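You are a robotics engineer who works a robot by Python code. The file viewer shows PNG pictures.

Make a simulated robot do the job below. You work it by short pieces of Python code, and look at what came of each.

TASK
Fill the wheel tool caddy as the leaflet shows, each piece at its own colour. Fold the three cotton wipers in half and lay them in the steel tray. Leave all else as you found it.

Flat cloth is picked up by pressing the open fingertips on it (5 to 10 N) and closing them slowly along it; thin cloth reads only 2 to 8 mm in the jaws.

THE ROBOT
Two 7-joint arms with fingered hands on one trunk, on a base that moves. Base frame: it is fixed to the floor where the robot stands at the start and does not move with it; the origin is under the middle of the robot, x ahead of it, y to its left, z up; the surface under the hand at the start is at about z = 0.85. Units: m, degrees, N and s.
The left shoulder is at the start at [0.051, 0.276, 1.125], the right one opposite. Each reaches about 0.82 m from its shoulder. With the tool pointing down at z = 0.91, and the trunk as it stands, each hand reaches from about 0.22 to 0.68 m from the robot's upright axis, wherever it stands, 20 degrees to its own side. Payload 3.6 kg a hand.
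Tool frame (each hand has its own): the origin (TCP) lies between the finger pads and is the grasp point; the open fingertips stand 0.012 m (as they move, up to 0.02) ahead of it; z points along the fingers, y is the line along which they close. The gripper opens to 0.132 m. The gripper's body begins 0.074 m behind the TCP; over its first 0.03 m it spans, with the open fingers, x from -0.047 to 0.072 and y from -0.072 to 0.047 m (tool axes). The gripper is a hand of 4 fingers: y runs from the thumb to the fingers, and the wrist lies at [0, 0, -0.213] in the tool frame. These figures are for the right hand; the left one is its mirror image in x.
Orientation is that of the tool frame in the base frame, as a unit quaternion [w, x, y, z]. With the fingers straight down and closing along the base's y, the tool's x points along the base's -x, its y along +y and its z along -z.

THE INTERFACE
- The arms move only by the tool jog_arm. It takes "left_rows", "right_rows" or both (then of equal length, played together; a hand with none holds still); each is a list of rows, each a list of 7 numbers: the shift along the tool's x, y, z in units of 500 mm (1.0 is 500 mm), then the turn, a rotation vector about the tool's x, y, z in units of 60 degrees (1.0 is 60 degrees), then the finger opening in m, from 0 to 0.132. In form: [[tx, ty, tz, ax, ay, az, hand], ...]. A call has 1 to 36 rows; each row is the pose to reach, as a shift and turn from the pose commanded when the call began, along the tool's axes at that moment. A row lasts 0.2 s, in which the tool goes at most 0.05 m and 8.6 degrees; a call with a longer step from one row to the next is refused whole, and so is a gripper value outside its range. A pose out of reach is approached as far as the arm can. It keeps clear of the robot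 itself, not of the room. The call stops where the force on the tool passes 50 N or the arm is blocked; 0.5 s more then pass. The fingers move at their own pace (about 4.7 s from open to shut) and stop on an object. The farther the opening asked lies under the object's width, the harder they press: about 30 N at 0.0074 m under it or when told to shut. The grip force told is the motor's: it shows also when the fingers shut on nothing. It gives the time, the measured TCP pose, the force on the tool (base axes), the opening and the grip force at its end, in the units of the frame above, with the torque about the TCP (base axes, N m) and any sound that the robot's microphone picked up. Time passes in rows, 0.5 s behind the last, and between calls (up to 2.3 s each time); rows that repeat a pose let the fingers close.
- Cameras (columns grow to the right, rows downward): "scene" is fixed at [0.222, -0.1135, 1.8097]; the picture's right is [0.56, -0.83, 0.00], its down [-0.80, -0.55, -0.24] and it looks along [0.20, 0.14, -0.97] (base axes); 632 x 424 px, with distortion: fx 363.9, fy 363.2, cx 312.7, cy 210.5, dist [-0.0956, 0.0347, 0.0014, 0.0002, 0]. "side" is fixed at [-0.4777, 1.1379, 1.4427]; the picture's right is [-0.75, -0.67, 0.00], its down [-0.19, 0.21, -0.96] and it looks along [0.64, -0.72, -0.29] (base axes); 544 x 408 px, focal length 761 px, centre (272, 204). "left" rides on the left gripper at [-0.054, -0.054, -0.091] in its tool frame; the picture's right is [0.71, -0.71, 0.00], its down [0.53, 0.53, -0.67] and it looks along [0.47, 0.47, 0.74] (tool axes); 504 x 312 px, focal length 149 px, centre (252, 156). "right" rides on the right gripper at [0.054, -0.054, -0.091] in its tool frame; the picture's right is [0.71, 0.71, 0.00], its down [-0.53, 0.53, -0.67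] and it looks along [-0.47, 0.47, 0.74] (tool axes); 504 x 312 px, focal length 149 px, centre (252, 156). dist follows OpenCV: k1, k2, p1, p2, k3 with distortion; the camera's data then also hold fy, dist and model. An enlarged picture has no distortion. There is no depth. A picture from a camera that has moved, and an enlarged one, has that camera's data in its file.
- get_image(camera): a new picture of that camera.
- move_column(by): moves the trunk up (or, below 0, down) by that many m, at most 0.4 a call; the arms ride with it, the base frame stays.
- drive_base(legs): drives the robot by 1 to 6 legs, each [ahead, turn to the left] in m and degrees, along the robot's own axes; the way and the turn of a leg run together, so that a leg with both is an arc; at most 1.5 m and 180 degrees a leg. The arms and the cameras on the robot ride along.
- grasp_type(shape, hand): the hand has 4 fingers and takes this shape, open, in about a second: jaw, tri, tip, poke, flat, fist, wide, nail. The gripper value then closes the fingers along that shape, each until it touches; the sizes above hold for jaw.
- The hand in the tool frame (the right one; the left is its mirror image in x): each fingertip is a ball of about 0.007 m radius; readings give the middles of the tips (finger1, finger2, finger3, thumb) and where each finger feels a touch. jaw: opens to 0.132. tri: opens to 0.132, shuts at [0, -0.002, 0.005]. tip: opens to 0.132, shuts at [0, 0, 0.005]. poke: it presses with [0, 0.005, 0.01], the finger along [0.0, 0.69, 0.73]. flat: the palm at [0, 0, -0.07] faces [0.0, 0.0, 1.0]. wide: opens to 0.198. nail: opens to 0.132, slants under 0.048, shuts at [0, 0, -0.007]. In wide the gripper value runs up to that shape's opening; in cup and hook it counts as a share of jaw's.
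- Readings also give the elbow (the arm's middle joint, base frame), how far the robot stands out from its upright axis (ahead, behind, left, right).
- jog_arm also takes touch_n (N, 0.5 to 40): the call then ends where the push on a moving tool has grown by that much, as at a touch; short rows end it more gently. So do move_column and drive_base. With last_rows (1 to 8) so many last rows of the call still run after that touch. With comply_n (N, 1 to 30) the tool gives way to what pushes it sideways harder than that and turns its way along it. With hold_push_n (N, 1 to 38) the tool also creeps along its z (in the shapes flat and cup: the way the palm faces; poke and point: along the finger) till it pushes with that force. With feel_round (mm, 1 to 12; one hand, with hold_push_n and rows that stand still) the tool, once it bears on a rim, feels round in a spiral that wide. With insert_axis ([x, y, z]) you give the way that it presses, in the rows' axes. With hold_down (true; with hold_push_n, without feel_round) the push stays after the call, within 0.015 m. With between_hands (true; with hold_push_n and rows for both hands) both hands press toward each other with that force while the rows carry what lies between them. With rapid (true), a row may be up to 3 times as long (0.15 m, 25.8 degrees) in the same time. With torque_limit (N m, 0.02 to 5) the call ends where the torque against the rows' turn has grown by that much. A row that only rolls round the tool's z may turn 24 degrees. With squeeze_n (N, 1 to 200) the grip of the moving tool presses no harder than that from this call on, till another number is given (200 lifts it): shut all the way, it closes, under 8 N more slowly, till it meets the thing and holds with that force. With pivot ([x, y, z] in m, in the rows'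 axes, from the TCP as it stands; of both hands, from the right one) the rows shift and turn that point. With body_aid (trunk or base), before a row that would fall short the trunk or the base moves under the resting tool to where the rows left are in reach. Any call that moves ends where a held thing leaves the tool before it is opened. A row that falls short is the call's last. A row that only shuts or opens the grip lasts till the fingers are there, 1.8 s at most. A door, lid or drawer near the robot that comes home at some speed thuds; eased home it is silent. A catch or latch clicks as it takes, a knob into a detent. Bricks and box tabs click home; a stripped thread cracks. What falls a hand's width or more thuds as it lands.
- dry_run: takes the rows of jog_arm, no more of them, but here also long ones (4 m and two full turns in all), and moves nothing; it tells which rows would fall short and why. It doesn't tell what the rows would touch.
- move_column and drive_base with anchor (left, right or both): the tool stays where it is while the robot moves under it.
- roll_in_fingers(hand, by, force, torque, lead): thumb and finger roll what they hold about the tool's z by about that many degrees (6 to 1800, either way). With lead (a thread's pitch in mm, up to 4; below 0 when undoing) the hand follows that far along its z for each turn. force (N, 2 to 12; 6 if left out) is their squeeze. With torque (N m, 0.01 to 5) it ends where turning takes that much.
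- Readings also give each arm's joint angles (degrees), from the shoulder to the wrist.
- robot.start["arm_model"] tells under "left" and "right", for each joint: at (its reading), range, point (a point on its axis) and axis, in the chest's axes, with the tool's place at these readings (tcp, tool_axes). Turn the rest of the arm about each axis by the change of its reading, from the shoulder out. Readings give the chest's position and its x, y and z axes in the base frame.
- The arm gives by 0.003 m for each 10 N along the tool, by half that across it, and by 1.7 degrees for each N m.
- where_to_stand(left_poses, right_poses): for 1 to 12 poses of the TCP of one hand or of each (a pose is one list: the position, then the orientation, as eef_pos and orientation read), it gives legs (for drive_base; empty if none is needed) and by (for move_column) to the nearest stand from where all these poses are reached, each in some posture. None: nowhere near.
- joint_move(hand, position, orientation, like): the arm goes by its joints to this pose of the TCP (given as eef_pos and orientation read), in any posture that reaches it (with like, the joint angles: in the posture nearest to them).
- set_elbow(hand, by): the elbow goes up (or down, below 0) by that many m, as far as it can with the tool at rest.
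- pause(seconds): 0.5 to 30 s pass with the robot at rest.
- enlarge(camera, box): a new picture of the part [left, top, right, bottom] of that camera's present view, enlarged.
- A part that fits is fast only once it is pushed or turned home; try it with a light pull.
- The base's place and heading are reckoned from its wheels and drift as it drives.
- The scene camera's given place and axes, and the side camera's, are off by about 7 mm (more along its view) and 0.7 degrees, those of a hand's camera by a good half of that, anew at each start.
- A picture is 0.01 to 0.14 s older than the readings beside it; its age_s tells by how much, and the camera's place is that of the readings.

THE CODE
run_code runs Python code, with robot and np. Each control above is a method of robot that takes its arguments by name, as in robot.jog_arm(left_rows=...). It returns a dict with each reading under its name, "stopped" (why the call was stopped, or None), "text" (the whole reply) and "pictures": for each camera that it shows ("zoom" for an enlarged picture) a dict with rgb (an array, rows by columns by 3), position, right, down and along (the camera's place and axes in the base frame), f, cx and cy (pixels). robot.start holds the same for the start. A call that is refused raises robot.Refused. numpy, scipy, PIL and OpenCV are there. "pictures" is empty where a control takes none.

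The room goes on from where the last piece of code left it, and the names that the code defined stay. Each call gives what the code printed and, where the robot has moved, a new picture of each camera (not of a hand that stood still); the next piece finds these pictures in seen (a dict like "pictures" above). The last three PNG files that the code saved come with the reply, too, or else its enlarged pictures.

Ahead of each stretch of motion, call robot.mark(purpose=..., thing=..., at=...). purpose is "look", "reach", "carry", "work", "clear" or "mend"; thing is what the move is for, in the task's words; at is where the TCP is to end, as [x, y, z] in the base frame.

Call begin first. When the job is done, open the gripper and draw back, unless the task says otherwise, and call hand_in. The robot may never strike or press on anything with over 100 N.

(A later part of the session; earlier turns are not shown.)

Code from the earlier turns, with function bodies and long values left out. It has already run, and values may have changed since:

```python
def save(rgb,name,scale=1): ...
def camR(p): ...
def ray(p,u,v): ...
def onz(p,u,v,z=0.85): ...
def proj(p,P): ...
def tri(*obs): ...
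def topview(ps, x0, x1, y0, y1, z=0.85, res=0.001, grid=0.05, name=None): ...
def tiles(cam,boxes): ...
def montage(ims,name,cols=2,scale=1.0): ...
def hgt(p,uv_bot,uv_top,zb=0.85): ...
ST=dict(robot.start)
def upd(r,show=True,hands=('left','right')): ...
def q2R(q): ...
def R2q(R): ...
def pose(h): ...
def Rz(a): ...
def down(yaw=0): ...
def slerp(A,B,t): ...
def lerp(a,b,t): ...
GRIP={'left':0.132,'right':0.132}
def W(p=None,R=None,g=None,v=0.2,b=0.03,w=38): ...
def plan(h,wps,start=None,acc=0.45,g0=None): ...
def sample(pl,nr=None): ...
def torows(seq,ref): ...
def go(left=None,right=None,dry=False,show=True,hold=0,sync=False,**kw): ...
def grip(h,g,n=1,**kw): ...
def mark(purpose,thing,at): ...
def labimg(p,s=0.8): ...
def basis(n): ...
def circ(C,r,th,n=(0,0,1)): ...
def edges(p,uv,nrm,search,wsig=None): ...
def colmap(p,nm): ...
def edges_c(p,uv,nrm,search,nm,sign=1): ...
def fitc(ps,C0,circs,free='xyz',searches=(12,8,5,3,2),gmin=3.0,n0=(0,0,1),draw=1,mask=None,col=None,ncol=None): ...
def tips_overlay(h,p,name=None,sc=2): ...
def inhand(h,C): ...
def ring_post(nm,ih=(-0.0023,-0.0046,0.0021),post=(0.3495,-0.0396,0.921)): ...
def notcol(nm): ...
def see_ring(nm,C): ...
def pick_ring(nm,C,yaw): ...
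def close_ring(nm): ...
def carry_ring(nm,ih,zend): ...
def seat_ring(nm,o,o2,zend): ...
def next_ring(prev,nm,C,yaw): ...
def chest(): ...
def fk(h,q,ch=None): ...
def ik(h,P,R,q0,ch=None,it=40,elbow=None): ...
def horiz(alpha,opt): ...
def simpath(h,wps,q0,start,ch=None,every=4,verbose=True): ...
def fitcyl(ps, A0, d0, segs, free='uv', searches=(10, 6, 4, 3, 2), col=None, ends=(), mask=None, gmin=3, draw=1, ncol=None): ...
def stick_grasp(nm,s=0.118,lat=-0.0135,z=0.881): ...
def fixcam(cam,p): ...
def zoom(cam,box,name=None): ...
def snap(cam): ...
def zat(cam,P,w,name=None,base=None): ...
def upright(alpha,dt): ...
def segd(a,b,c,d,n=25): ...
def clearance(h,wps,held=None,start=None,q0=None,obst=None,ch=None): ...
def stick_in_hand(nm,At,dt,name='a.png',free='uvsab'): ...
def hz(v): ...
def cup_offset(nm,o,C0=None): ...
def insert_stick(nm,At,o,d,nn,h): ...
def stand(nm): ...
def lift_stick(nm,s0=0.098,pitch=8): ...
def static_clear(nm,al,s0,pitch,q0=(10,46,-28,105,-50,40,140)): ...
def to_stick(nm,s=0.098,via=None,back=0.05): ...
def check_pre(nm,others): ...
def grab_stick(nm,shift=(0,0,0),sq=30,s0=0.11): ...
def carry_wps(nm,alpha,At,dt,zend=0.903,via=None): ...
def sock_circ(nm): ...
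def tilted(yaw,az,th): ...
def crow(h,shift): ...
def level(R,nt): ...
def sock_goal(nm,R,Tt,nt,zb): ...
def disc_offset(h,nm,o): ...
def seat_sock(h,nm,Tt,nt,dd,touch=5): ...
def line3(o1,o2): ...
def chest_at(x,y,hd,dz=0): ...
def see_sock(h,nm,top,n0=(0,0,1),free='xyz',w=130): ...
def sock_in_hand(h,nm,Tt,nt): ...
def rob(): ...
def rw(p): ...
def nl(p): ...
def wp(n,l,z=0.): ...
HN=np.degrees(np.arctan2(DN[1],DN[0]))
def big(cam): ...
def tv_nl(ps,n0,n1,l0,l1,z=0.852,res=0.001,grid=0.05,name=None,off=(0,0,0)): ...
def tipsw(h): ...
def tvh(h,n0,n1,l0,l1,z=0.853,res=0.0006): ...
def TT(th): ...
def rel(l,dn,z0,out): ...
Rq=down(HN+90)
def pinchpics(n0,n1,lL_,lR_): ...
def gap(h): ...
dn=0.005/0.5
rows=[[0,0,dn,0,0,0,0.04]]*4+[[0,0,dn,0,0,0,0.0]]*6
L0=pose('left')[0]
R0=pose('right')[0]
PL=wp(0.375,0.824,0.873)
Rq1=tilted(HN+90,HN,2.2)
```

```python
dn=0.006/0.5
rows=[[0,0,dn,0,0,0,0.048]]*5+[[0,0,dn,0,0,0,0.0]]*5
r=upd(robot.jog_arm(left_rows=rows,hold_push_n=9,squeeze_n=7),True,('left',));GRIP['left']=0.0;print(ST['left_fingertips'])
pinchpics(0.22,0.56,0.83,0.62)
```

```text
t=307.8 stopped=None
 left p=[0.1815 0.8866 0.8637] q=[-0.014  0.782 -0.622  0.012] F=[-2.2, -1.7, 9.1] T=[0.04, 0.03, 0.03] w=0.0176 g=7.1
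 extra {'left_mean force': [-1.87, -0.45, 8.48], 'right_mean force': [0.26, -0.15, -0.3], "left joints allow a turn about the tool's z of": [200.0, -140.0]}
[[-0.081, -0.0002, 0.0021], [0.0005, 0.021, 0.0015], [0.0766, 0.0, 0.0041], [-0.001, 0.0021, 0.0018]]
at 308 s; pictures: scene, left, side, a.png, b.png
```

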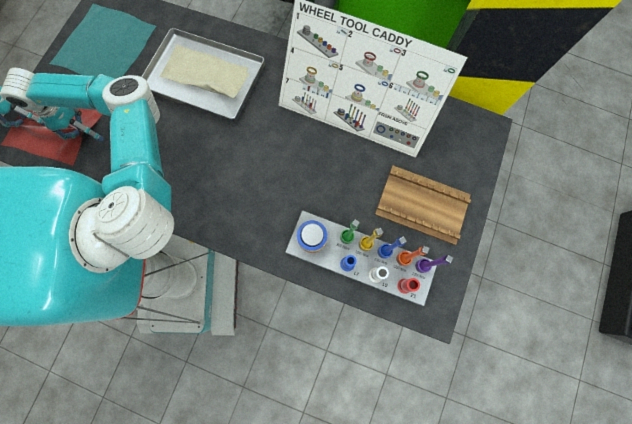

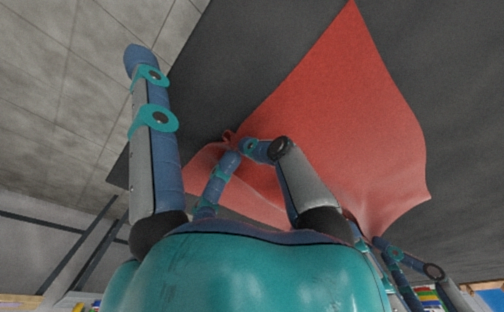

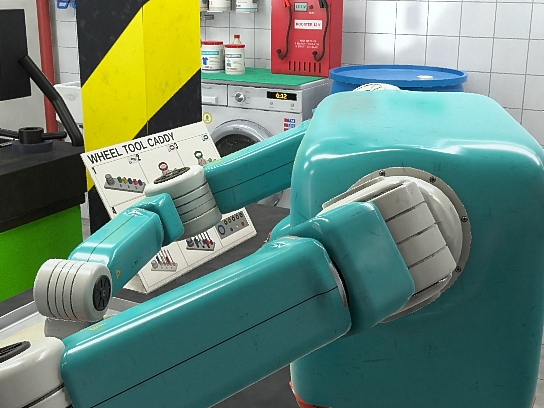

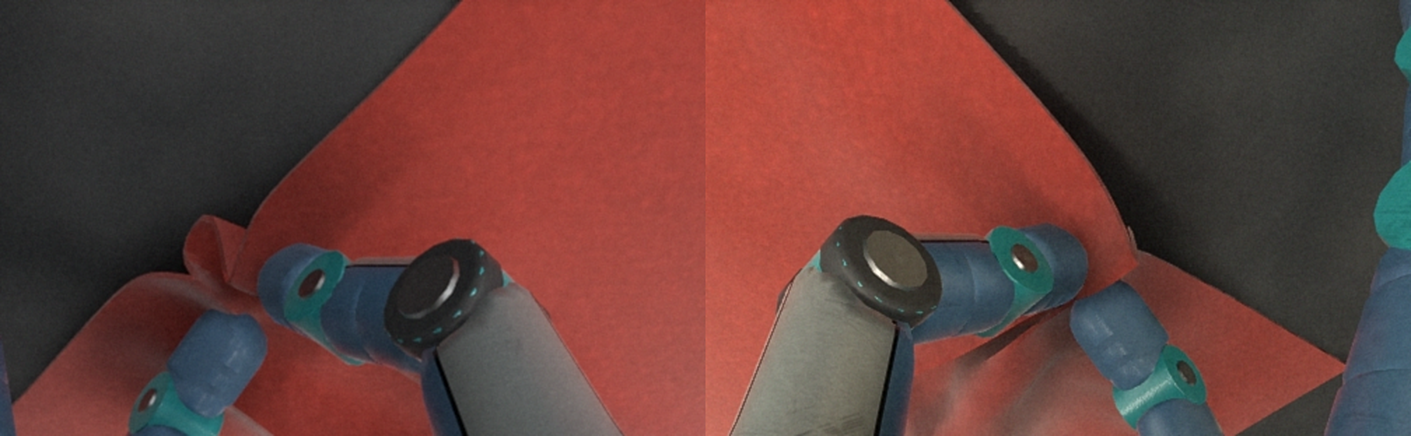

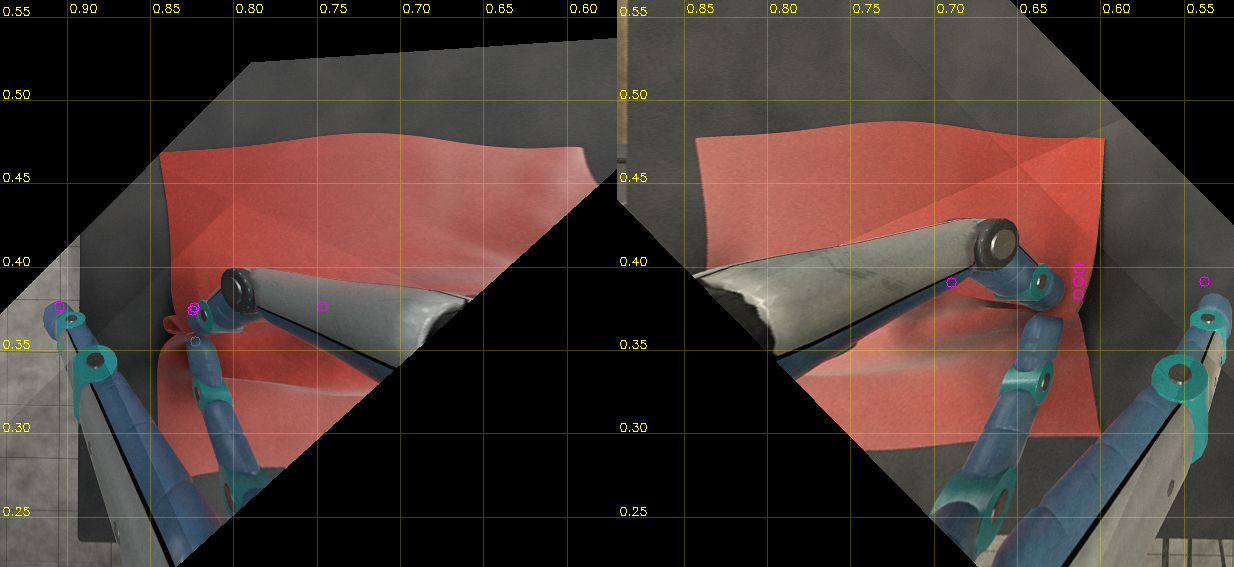

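```python
mark('work','red cotton wiper',wp(0.39,0.82,1.025))
L0=pose('left')[0];R0=pose('right')[0]
go(left=[W([L0[0],L0[1],0.893],Rq,0.0,v=0.025),W(wp(0.38,0.826,0.985),Rq,0.0,v=0.08),W(wp(0.39,0.82,1.025),Rq,0.0,v=0.08)],
   right=[W([R0[0],R0[1],0.896],Rq,0.0,v=0.0055),W(wp(0.39,0.613,0.982),Rq,0.0,v=0.075),W(wp(0.398,0.607,1.022),Rq,0.0,v=0.08)],sync=True)
print(ST['left_fingertips'],ST['right_fingertips'])
z1=zoom('left',[190,70,330,170]);z2=zoom('right',[174,70,314,170]);montage([z1['rgb'],z2['rgb']],'a.png',2,1.4)
```

```text
t=309.7 stopped=stopped in row 6 (left hand): the held thing left the tool; the commanded pose is now the measured one
 left p=[0.1818 0.8875 0.8791] q=[-0.005  0.782 -0.623  0.007] F=[-0.3, -0.8, 0.3] T=[0.1, -0.05, 0.0] w=0.0045 g=0.1
 right p=[0.2439 0.6859 0.8956] q=[ 0.002  0.781 -0.624  0.   ] F=[0.2, -0.1, -0.4] T=[0.01, 0.05, 0.0] w=0.0117 g=7.4
 extra {"left joints allow a turn about the tool's z of": [200.0, -140.0], "right joints allow a turn about the tool's z of": [70.0, -270.0], 'stopped in row 6 (left hand)': 'the held thing left the tool; the commanded pose is now the measured one'}
[[-0.0885, -0.0004, -0.0038], [0.0003, 0.018, 0.0048], [0.0898, 0.0005, -0.0035], [0.0005, 0.003, 0.0053]] [[0.0755, -0.0003, 0.0038], [0.0002, 0.0074, 0.0021], [-0.0758, 0.0004, 0.0039], [0.0004, -0.0082, 0.0024]]
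at 310 s; pictures: scene, right, left, side, a.png
```

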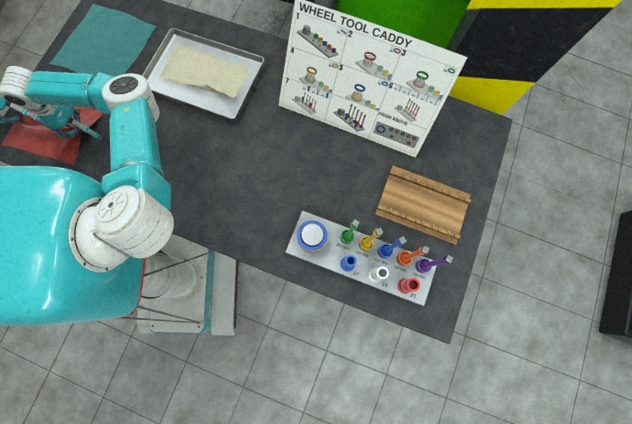

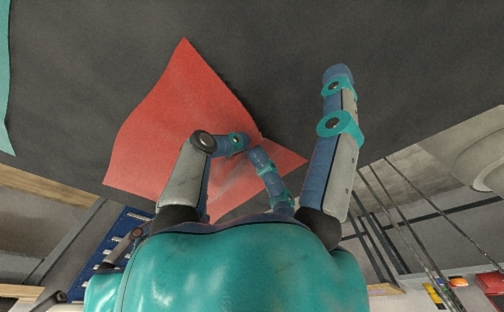

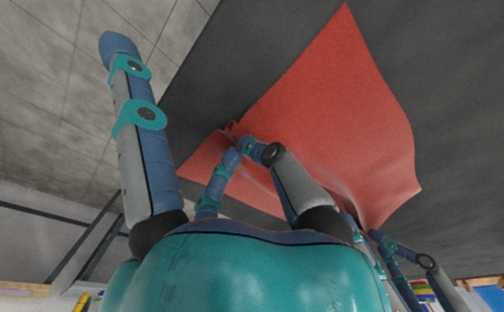

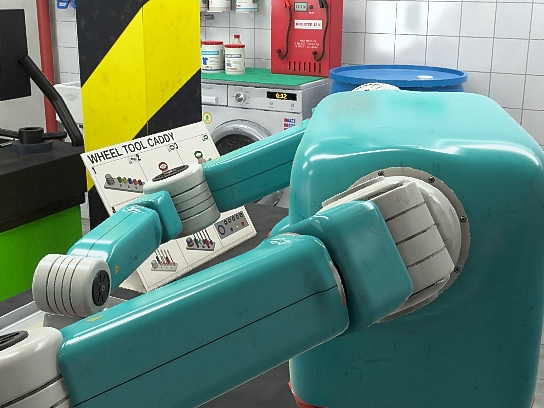

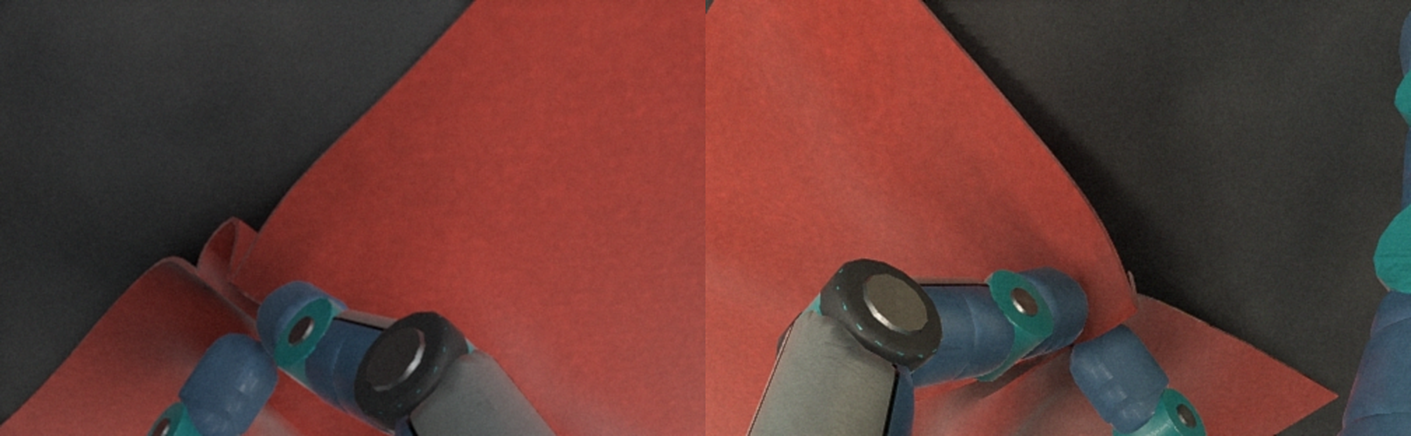

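```python
zoom('left',[195,100,285,160],'c.png')
pinchpics(0.22,0.56,0.83,0.62)
```

```text
at 310 s; pictures: c.png, a.png, b.png
```

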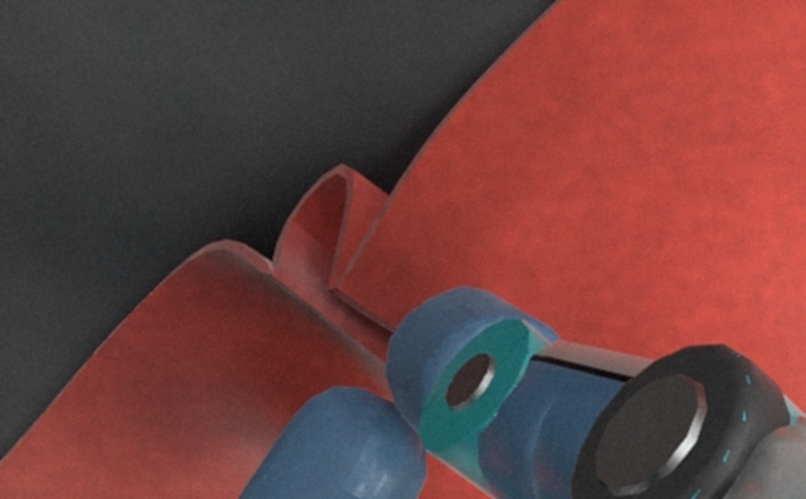

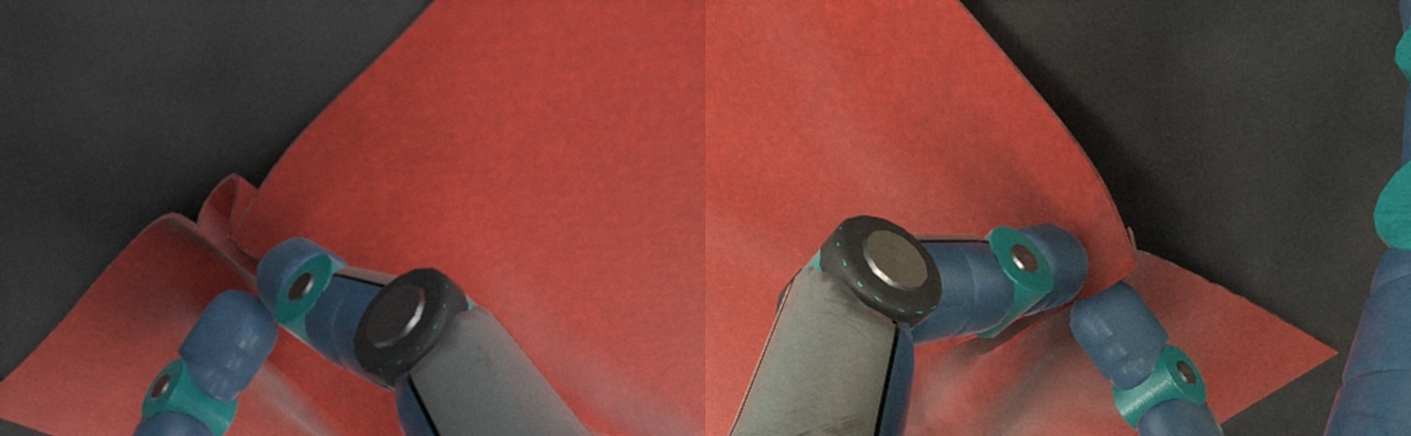

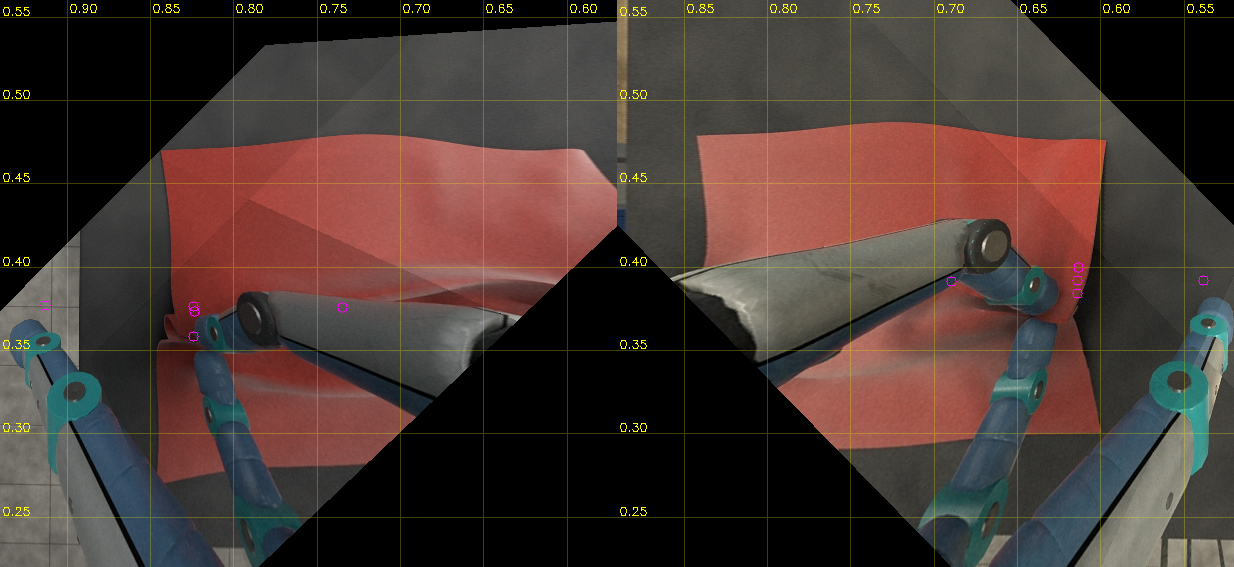

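```python
PL=wp(0.3755,0.822,0.872)
mark('mend','red cotton wiper',PL)
Rq1=tilted(HN+90,HN,0.4)
go(left=[W(wp(0.3755,0.823,0.881),Rq1,0.036,v=0.002,b=0.0005),W(PL,Rq1,0.036,v=0.03)])
print(ST['left_fingertips'])
zoom('left',[195,100,315,175],'c.png')
```

```text
t=311.4 stopped=None
 left p=[0.1815 0.8852 0.8723] q=[-0.001  0.783 -0.622  0.001] F=[-0.6, -0.7, 0.6] T=[0.09, -0.08, 0.0] w=0.0335 g=0.0
 extra {"left joints allow a turn about the tool's z of": [200.0, -140.0]}
[[-0.0949, -0.0002, -0.0093], [0.0, 0.0249, 0.0055], [0.096, -0.0004, -0.0089], [0.0002, -0.0251, 0.0063]]
at 311 s; pictures: scene, left, side, c.png
```

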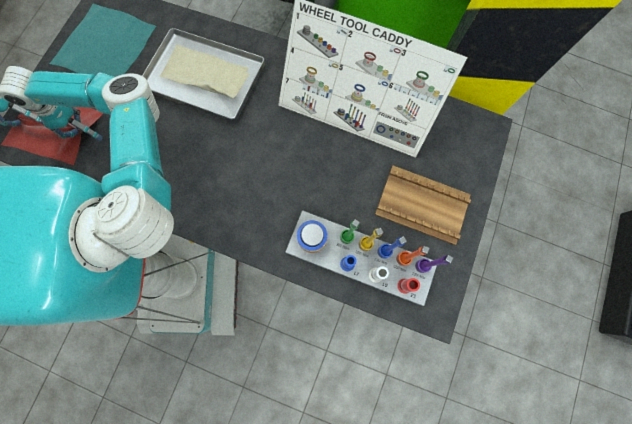

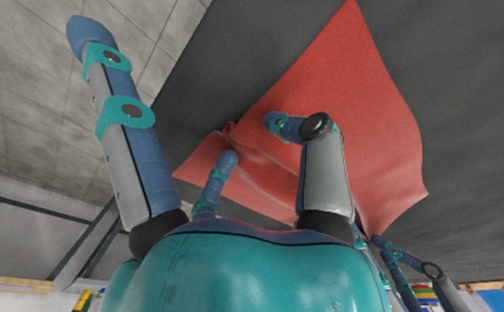

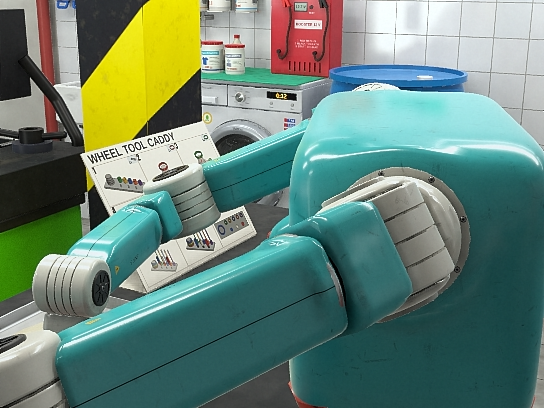

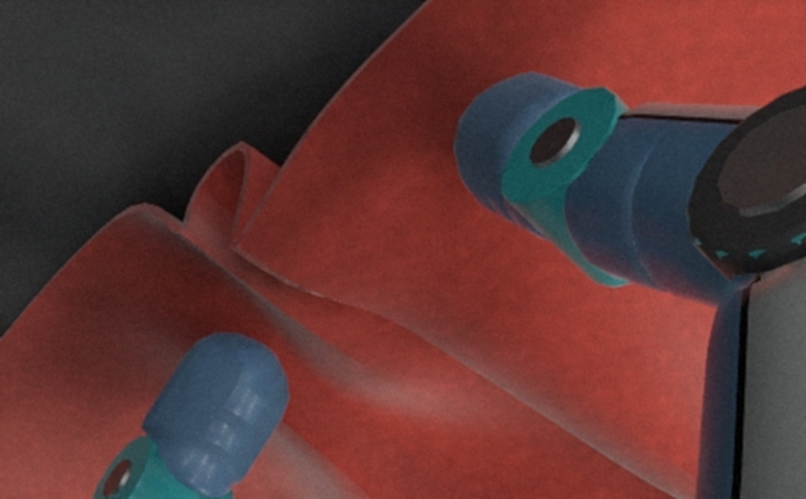

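```python
dn=0.006/0.5
rows=[[0,0,dn,0,0,0,0.036]]*5+[[0,0,dn,0,0,0,0.0]]*4
r=upd(robot.jog_arm(left_rows=rows,hold_push_n=9,squeeze_n=7),True,('left',));GRIP['left']=0.0;print(ST['left_fingertips'])
zoom('left',[195,100,315,175],'c.png')
pinchpics(0.22,0.56,0.83,0.62)
```

```text
t=314.3 stopped=None
 left p=[0.1854 0.8856 0.863 ] q=[-0.006  0.783 -0.622  0.006] F=[3.8, 2.1, 9.7] T=[0.04, -0.3, -0.01] w=0.0236 g=7.2
 extra {'left_mean force': [0.29, 0.67, 8.29], 'right_mean force': [0.19, -0.01, -0.4], "left joints allow a turn about the tool's z of": [200.0, -140.0]}
[[-0.0844, 0.0, 0.0001], [-0.0003, 0.0098, 0.0013], [0.0817, 0.0001, 0.0008], [0.0007, -0.0125, 0.0011]]
at 314 s; pictures: scene, left, side, c.png, a.png, b.png
```

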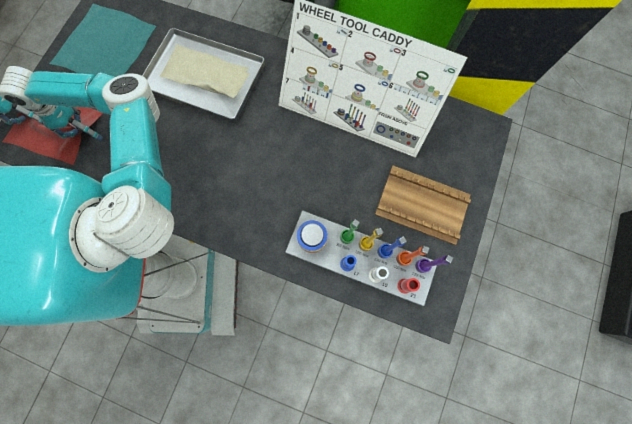

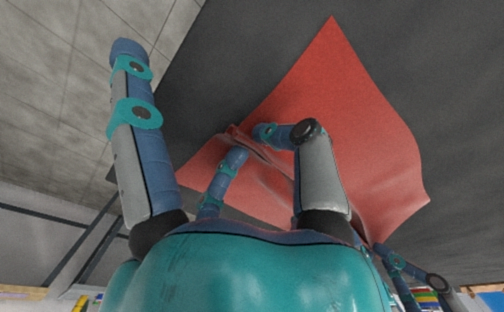

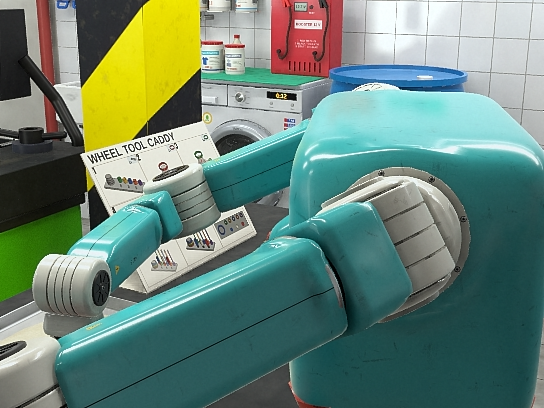

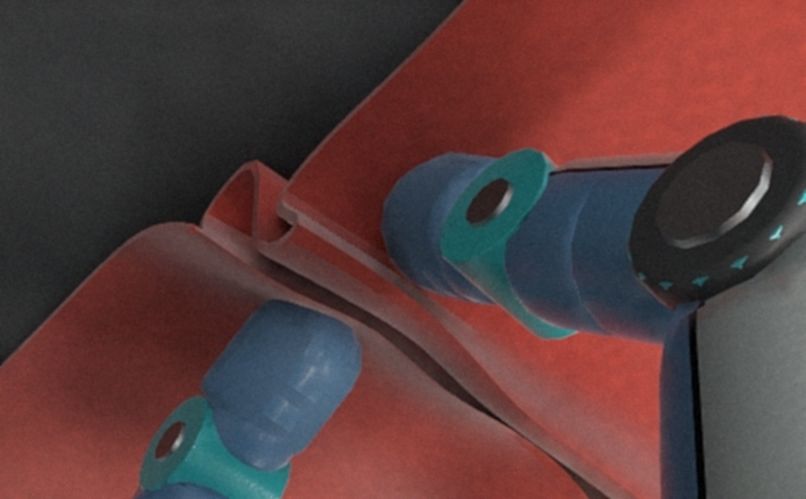

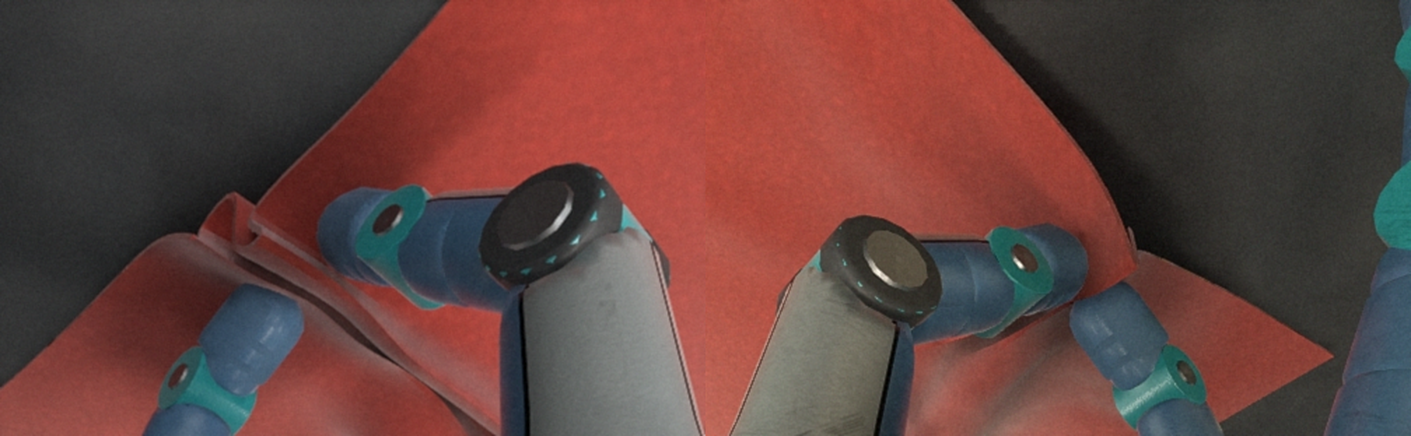

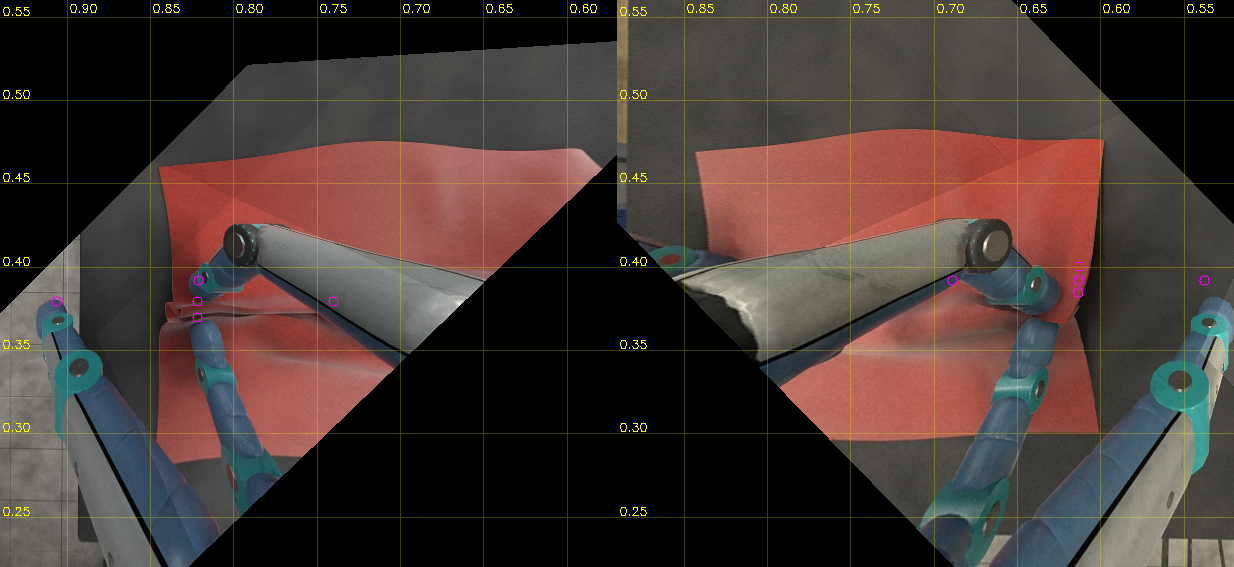

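```python
r=upd(robot.jog_arm(left_rows=[[0,0,0,0,0,0,0.0]]*5,hold_push_n=3),True,('left',));print(ST['left_fingertips'])
zoom('left',[195,100,315,175],'c.png')
```

```text
t=315.8 stopped=None
 left p=[0.1823 0.8852 0.8632] q=[-0.002  0.783 -0.622  0.004] F=[1.8, -0.4, 4.0] T=[0.03, -0.08, 0.01] w=0.0158 g=6.8
 extra {'left_mean force': [2.26, 0.14, 4.27], 'right_mean force': [0.13, 0.0, -0.42], "left joints allow a turn about the tool's z of": [200.0, -140.0]}
[[-0.0749, 0.0, 0.0046], [-0.0003, 0.0078, 0.0012], [0.076, 0.0001, 0.0043], [-0.0001, -0.0088, 0.0029]]
at 316 s; pictures: scene, left, side, c.png
```

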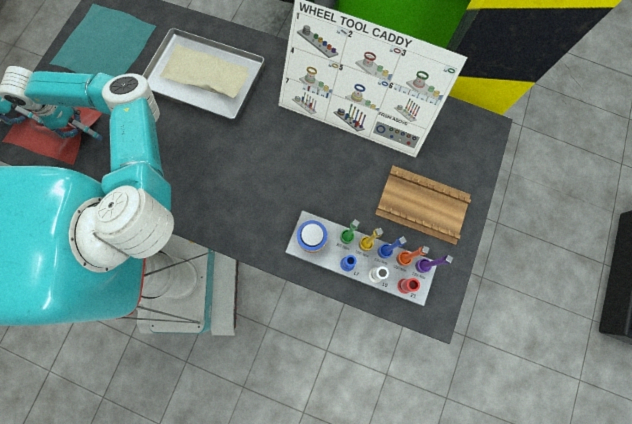

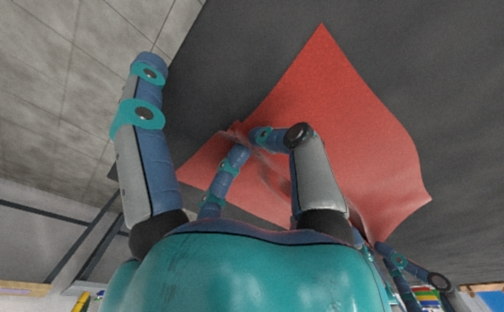

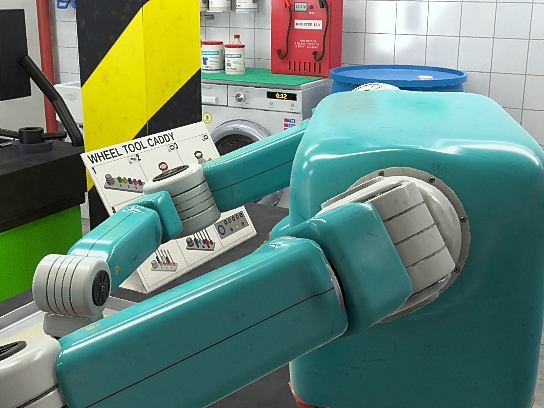

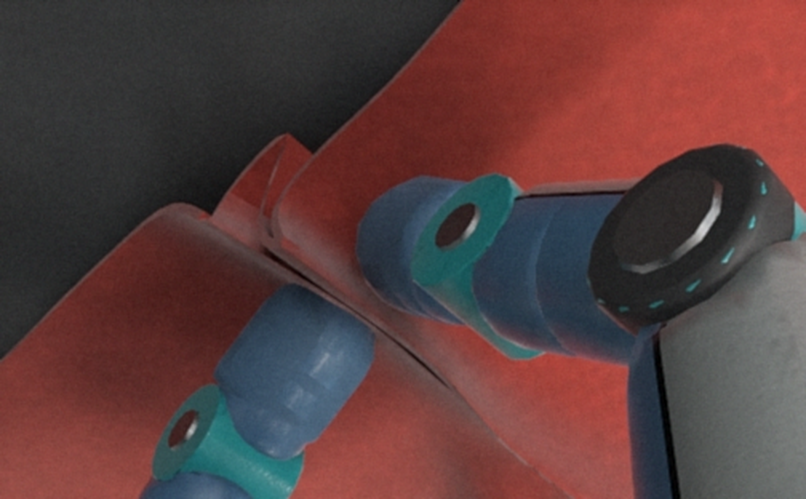

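```python
mark('work','red cotton wiper',wp(0.39,0.82,1.025))
L0=pose('left')[0];R0=pose('right')[0]
go(left=[W([L0[0],L0[1],0.897],Rq,0.0,v=0.025),W(wp(0.382,0.823,0.985),Rq,0.0,v=0.08),W(wp(0.39,0.818,1.025),Rq,0.0,v=0.08)],
   right=[W([R0[0],R0[1],0.900],Rq,0.0,v=0.0033),W(wp(0.391,0.613,0.982),Rq,0.0,v=0.075),W(wp(0.398,0.607,1.022),Rq,0.0,v=0.08)],sync=True)
print(ST['left_fingertips'],ST['right_fingertips'])
z1=zoom('left',[190,70,330,170]);z2=zoom('right',[174,70,314,170]);montage([z1['rgb'],z2['rgb']],'a.png',2,1.4)
```

```text
t=320.9 stopped=None
 left p=[0.1962 0.8843 1.0235] q=[-0.003  0.783 -0.623 -0.003] F=[-0.3, -0.1, -0.2] T=[-0.02, -0.05, 0.0] w=0.0079 g=6.9
 right p=[0.2511 0.6812 1.0223] q=[ 0.001  0.782 -0.624 -0.002] F=[0.0, 0.0, -0.5] T=[0.0, 0.01, 0.0] w=0.0117 g=7.9
 extra {"left joints allow a turn about the tool's z of": [200.0, -140.0], "right joints allow a turn about the tool's z of": [70.0, -280.0]}
[[-0.0749, 0.0, 0.0046], [0.0, 0.0071, 0.003], [0.076, 0.0001, 0.0043], [0.0006, -0.0067, 0.0042]] [[0.0755, -0.0003, 0.0038], [0.0002, 0.0074, 0.0021], [-0.0758, 0.0004, 0.0039], [0.0004, -0.0082, 0.0024]]
at 321 s; pictures: scene, right, left, side, a.png
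```

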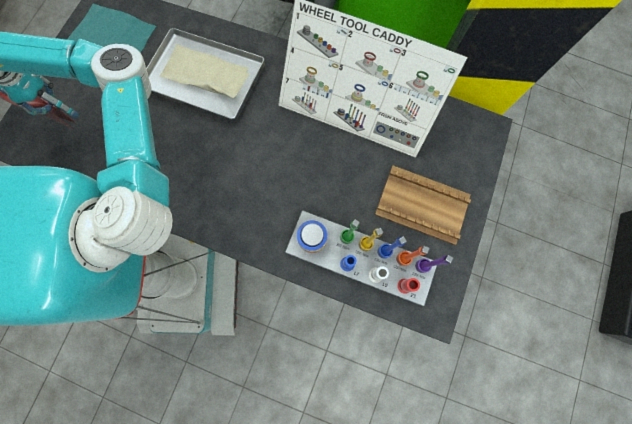

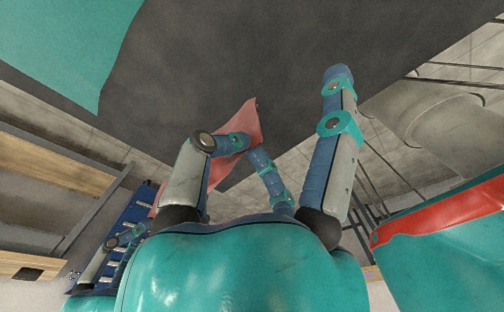

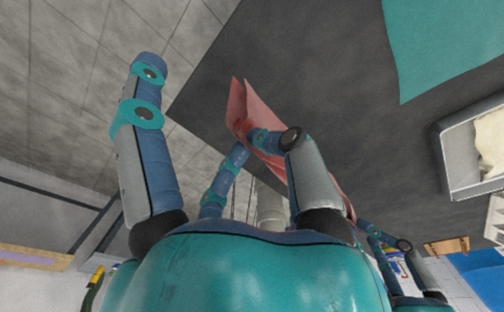

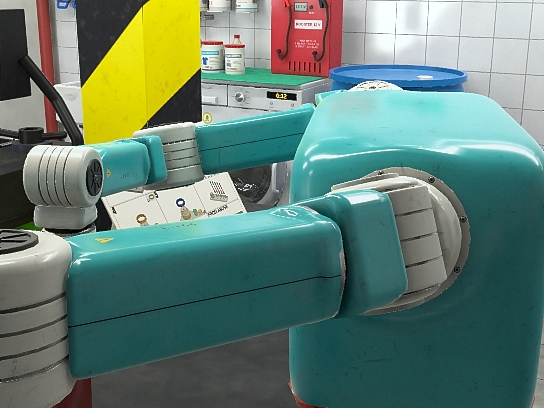

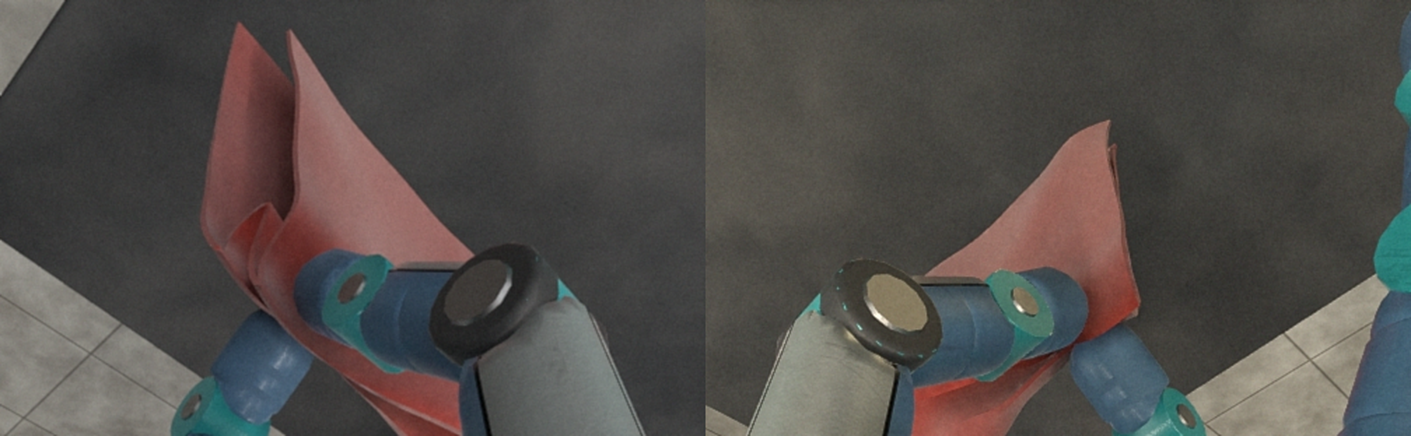

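```python
mark('carry','red cotton wiper',wp(0.645,0.4715,0.885))
upd(robot.drive_base(legs=[[0,-24.0]]))
print(ST['robot x, y, heading'],nl(rob()[0]),nl(pose('left')[0]),nl(pose('right')[0]))
BL=big('left');BR=big('right')
a=tv_nl(BL,0.5,0.85,0.15,0.65,res=0.0008,z=0.881);b=tv_nl(BR,0.5,0.85,0.15,0.65,res=0.0008,z=0.881)
montage([a,b],'a.png',2,1.0)
zoom('side',[0,230,240,408],'c.png')
```

```text
t=323.1 stopped=None
 left p=[0.3707 0.776  1.0237] q=[ 0.003 -0.641  0.768  0.003] F=[-0.6, -0.7, 0.4] T=[0.05, -0.09, 0.0] w=0.0079 g=6.7
 right p=[0.3407 0.5671 1.0221] q=[-0.002 -0.639  0.769  0.002] F=[-0.1, 0.0, -0.3] T=[0.0, -0.02, 0.01] w=0.0117 g=7.1
[-0.0265, 0.4066, 10.5] [0.0654 0.4022] [0.5353 0.6731] [0.4592 0.4762]
at 325 s; pictures: scene, right, left, side, a.png, c.png
```

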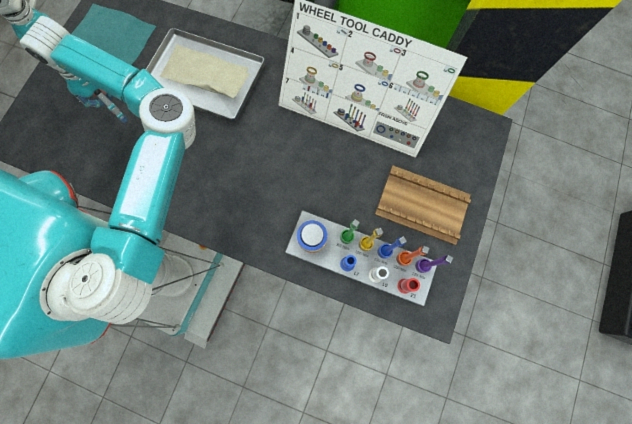

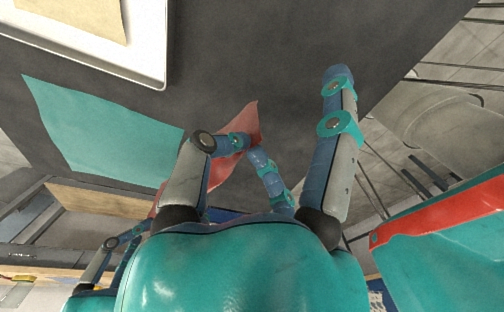

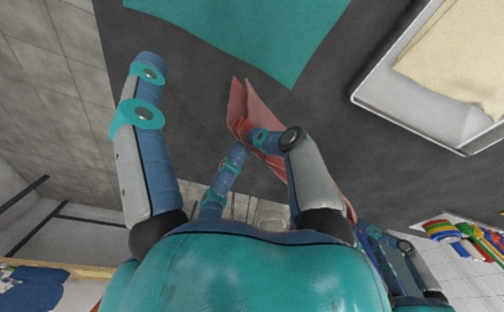

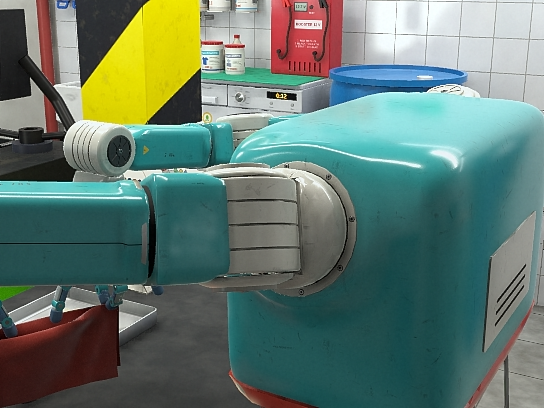

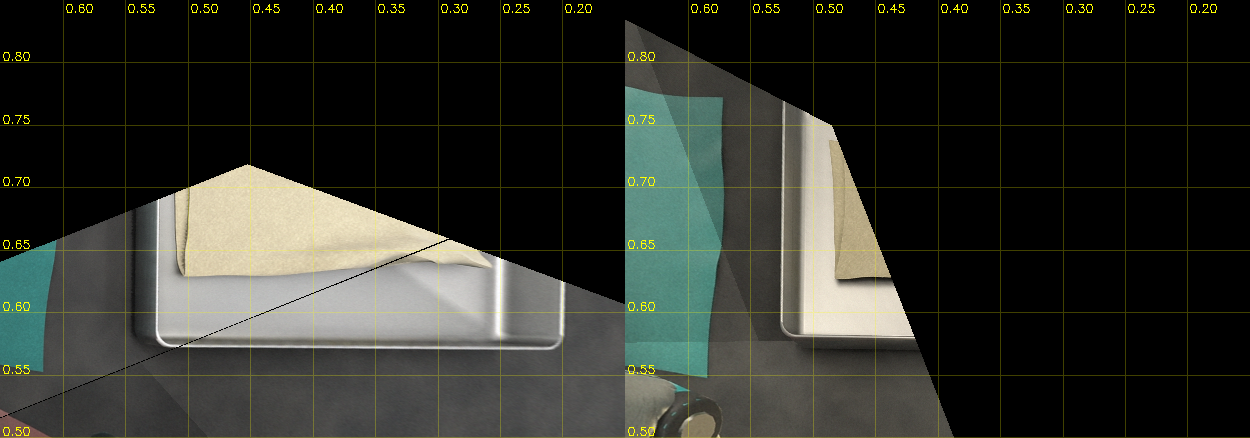

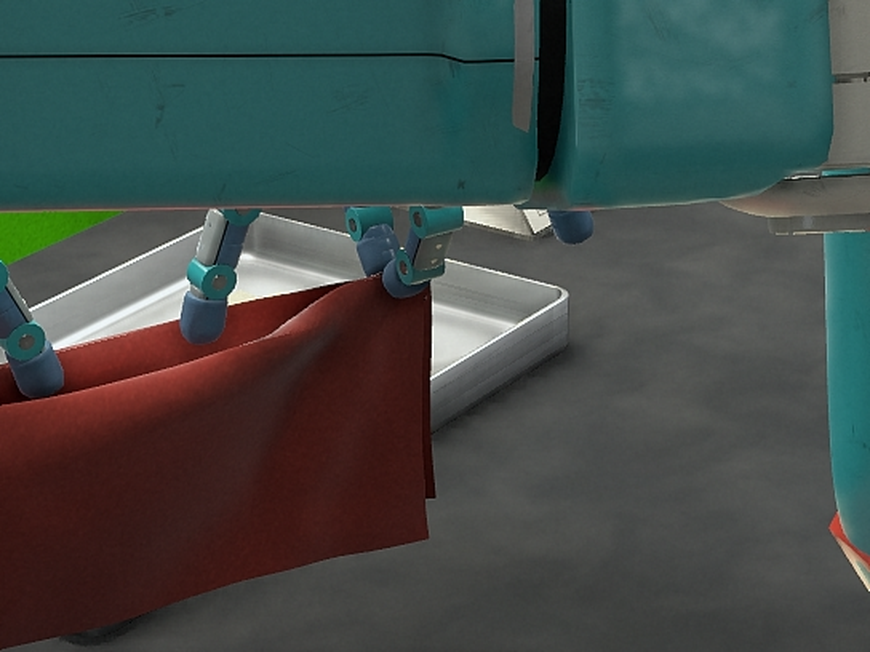

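```python
lL,lR,dnR=0.471,0.2595,0.007
go(left=[W(wp(0.63,lL+0.06,1.025),Rz(-6)*TT(20),0.0,v=0.15),W(wp(0.74,lL,1.005),TT(35),0.0,v=0.12),W(wp(0.752,lL,0.978),TT(35),0.0,v=0.06)],
   right=[W(wp(0.63+dnR-0.022,lR+0.061,1.024),Rz(-6)*TT(20),0.0,v=0.18),W(wp(0.74+dnR,lR,1.007),TT(35),0.0,v=0.135),W(wp(0.752+dnR,lR,0.982),TT(35),0.0,v=0.056)],sync=True,dry=True)
def sep(wl,wr):
    pl_,pr_=plan('left',wl),plan('right',wr)
    nr=max(int(np.ceil(p['T'][-1]/0.2)) for p in (pl_,pr_))
    a=sample(pl_,nr);b=sample(pr_,nr)
    return [round(float(np.linalg.norm(x[0]-y[0])),3) for x,y in zip(a,b)]
wl=[W(wp(0.63,lL+0.06,1.025),Rz(-6)*TT(20),0.0,v=0.15),W(wp(0.74,lL,1.005),TT(35),0.0,v=0.12),W(wp(0.752,lL,0.978),TT(35),0.0,v=0.06)]
wr=[W(wp(0.63+dnR-0.022,lR+0.061,1.024),Rz(-6)*TT(20),0.0,v=0.18),W(wp(0.74+dnR,lR,1.007),TT(35),0.0,v=0.135),W(wp(0.752+dnR,lR,0.982),TT(35),0.0,v=0.056)]
print(np.linalg.norm(pose('left')[0]-pose('right')[0]),sep(wl,wr))
```

```text
16 rows: every row is in reach
left fingertips at the last pose, as now bent (base frame): [[0.612, 0.701, 0.975], [0.623, 0.626, 0.971], [0.646, 0.554, 0.975], [0.635, 0.629, 0.979]]
right fingertips at the last pose, as now bent (base frame): [[0.7, 0.349, 0.979], [0.677, 0.422, 0.977], [0.667, 0.496, 0.979], [0.689, 0.425, 0.985]]
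0.21104921227050336 [0.21, 0.207, 0.206, 0.206, 0.206, 0.206, 0.208, 0.209, 0.209, 0.21, 0.21, 0.211, 0.211, 0.211, 0.212, 0.212]
at 325 s; pictures: scene, side
```

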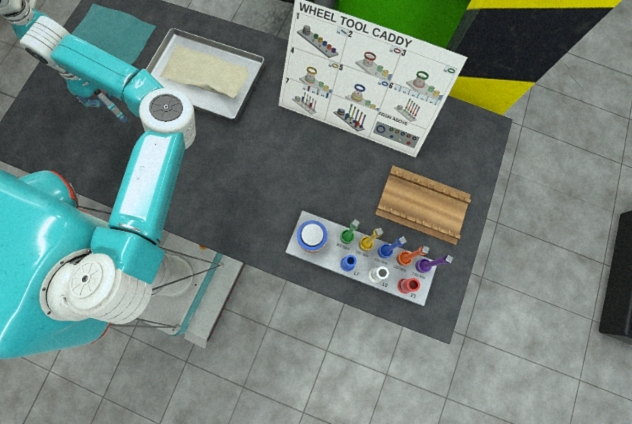

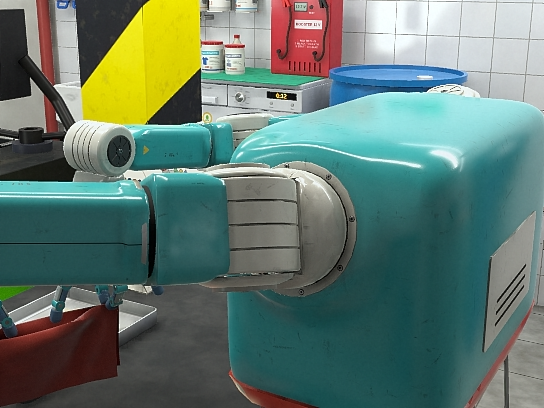

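```python
go(left=wl,right=wr,sync=True)
z1=zoom('left',[170,75,290,165]);z2=zoom('right',[214,80,334,170]);montage([z1['rgb'],z2['rgb']],'a.png',2,1.3)
pz=zoom('side',[0,240,160,360],'c.png')
```

```text
t=328.6 stopped=None
 left p=[0.6269 0.6275 0.9784] q=[-0.236  0.745 -0.595  0.188] F=[0.0, 0.0, 0.4] T=[-0.02, 0.06, -0.05] w=0.0079 g=6.5
 right p=[0.6815 0.4231 0.9821] q=[-0.237  0.746 -0.593  0.187] F=[0.0, -0.2, -0.4] T=[0.03, -0.02, 0.03] w=0.0083 g=7.4
 extra {"left joints allow a turn about the tool's z of": [240.0, -130.0], "right joints allow a turn about the tool's z of": [140.0, -230.0]}
at 329 s; pictures: scene, right, left, side, a.png, c.png
```

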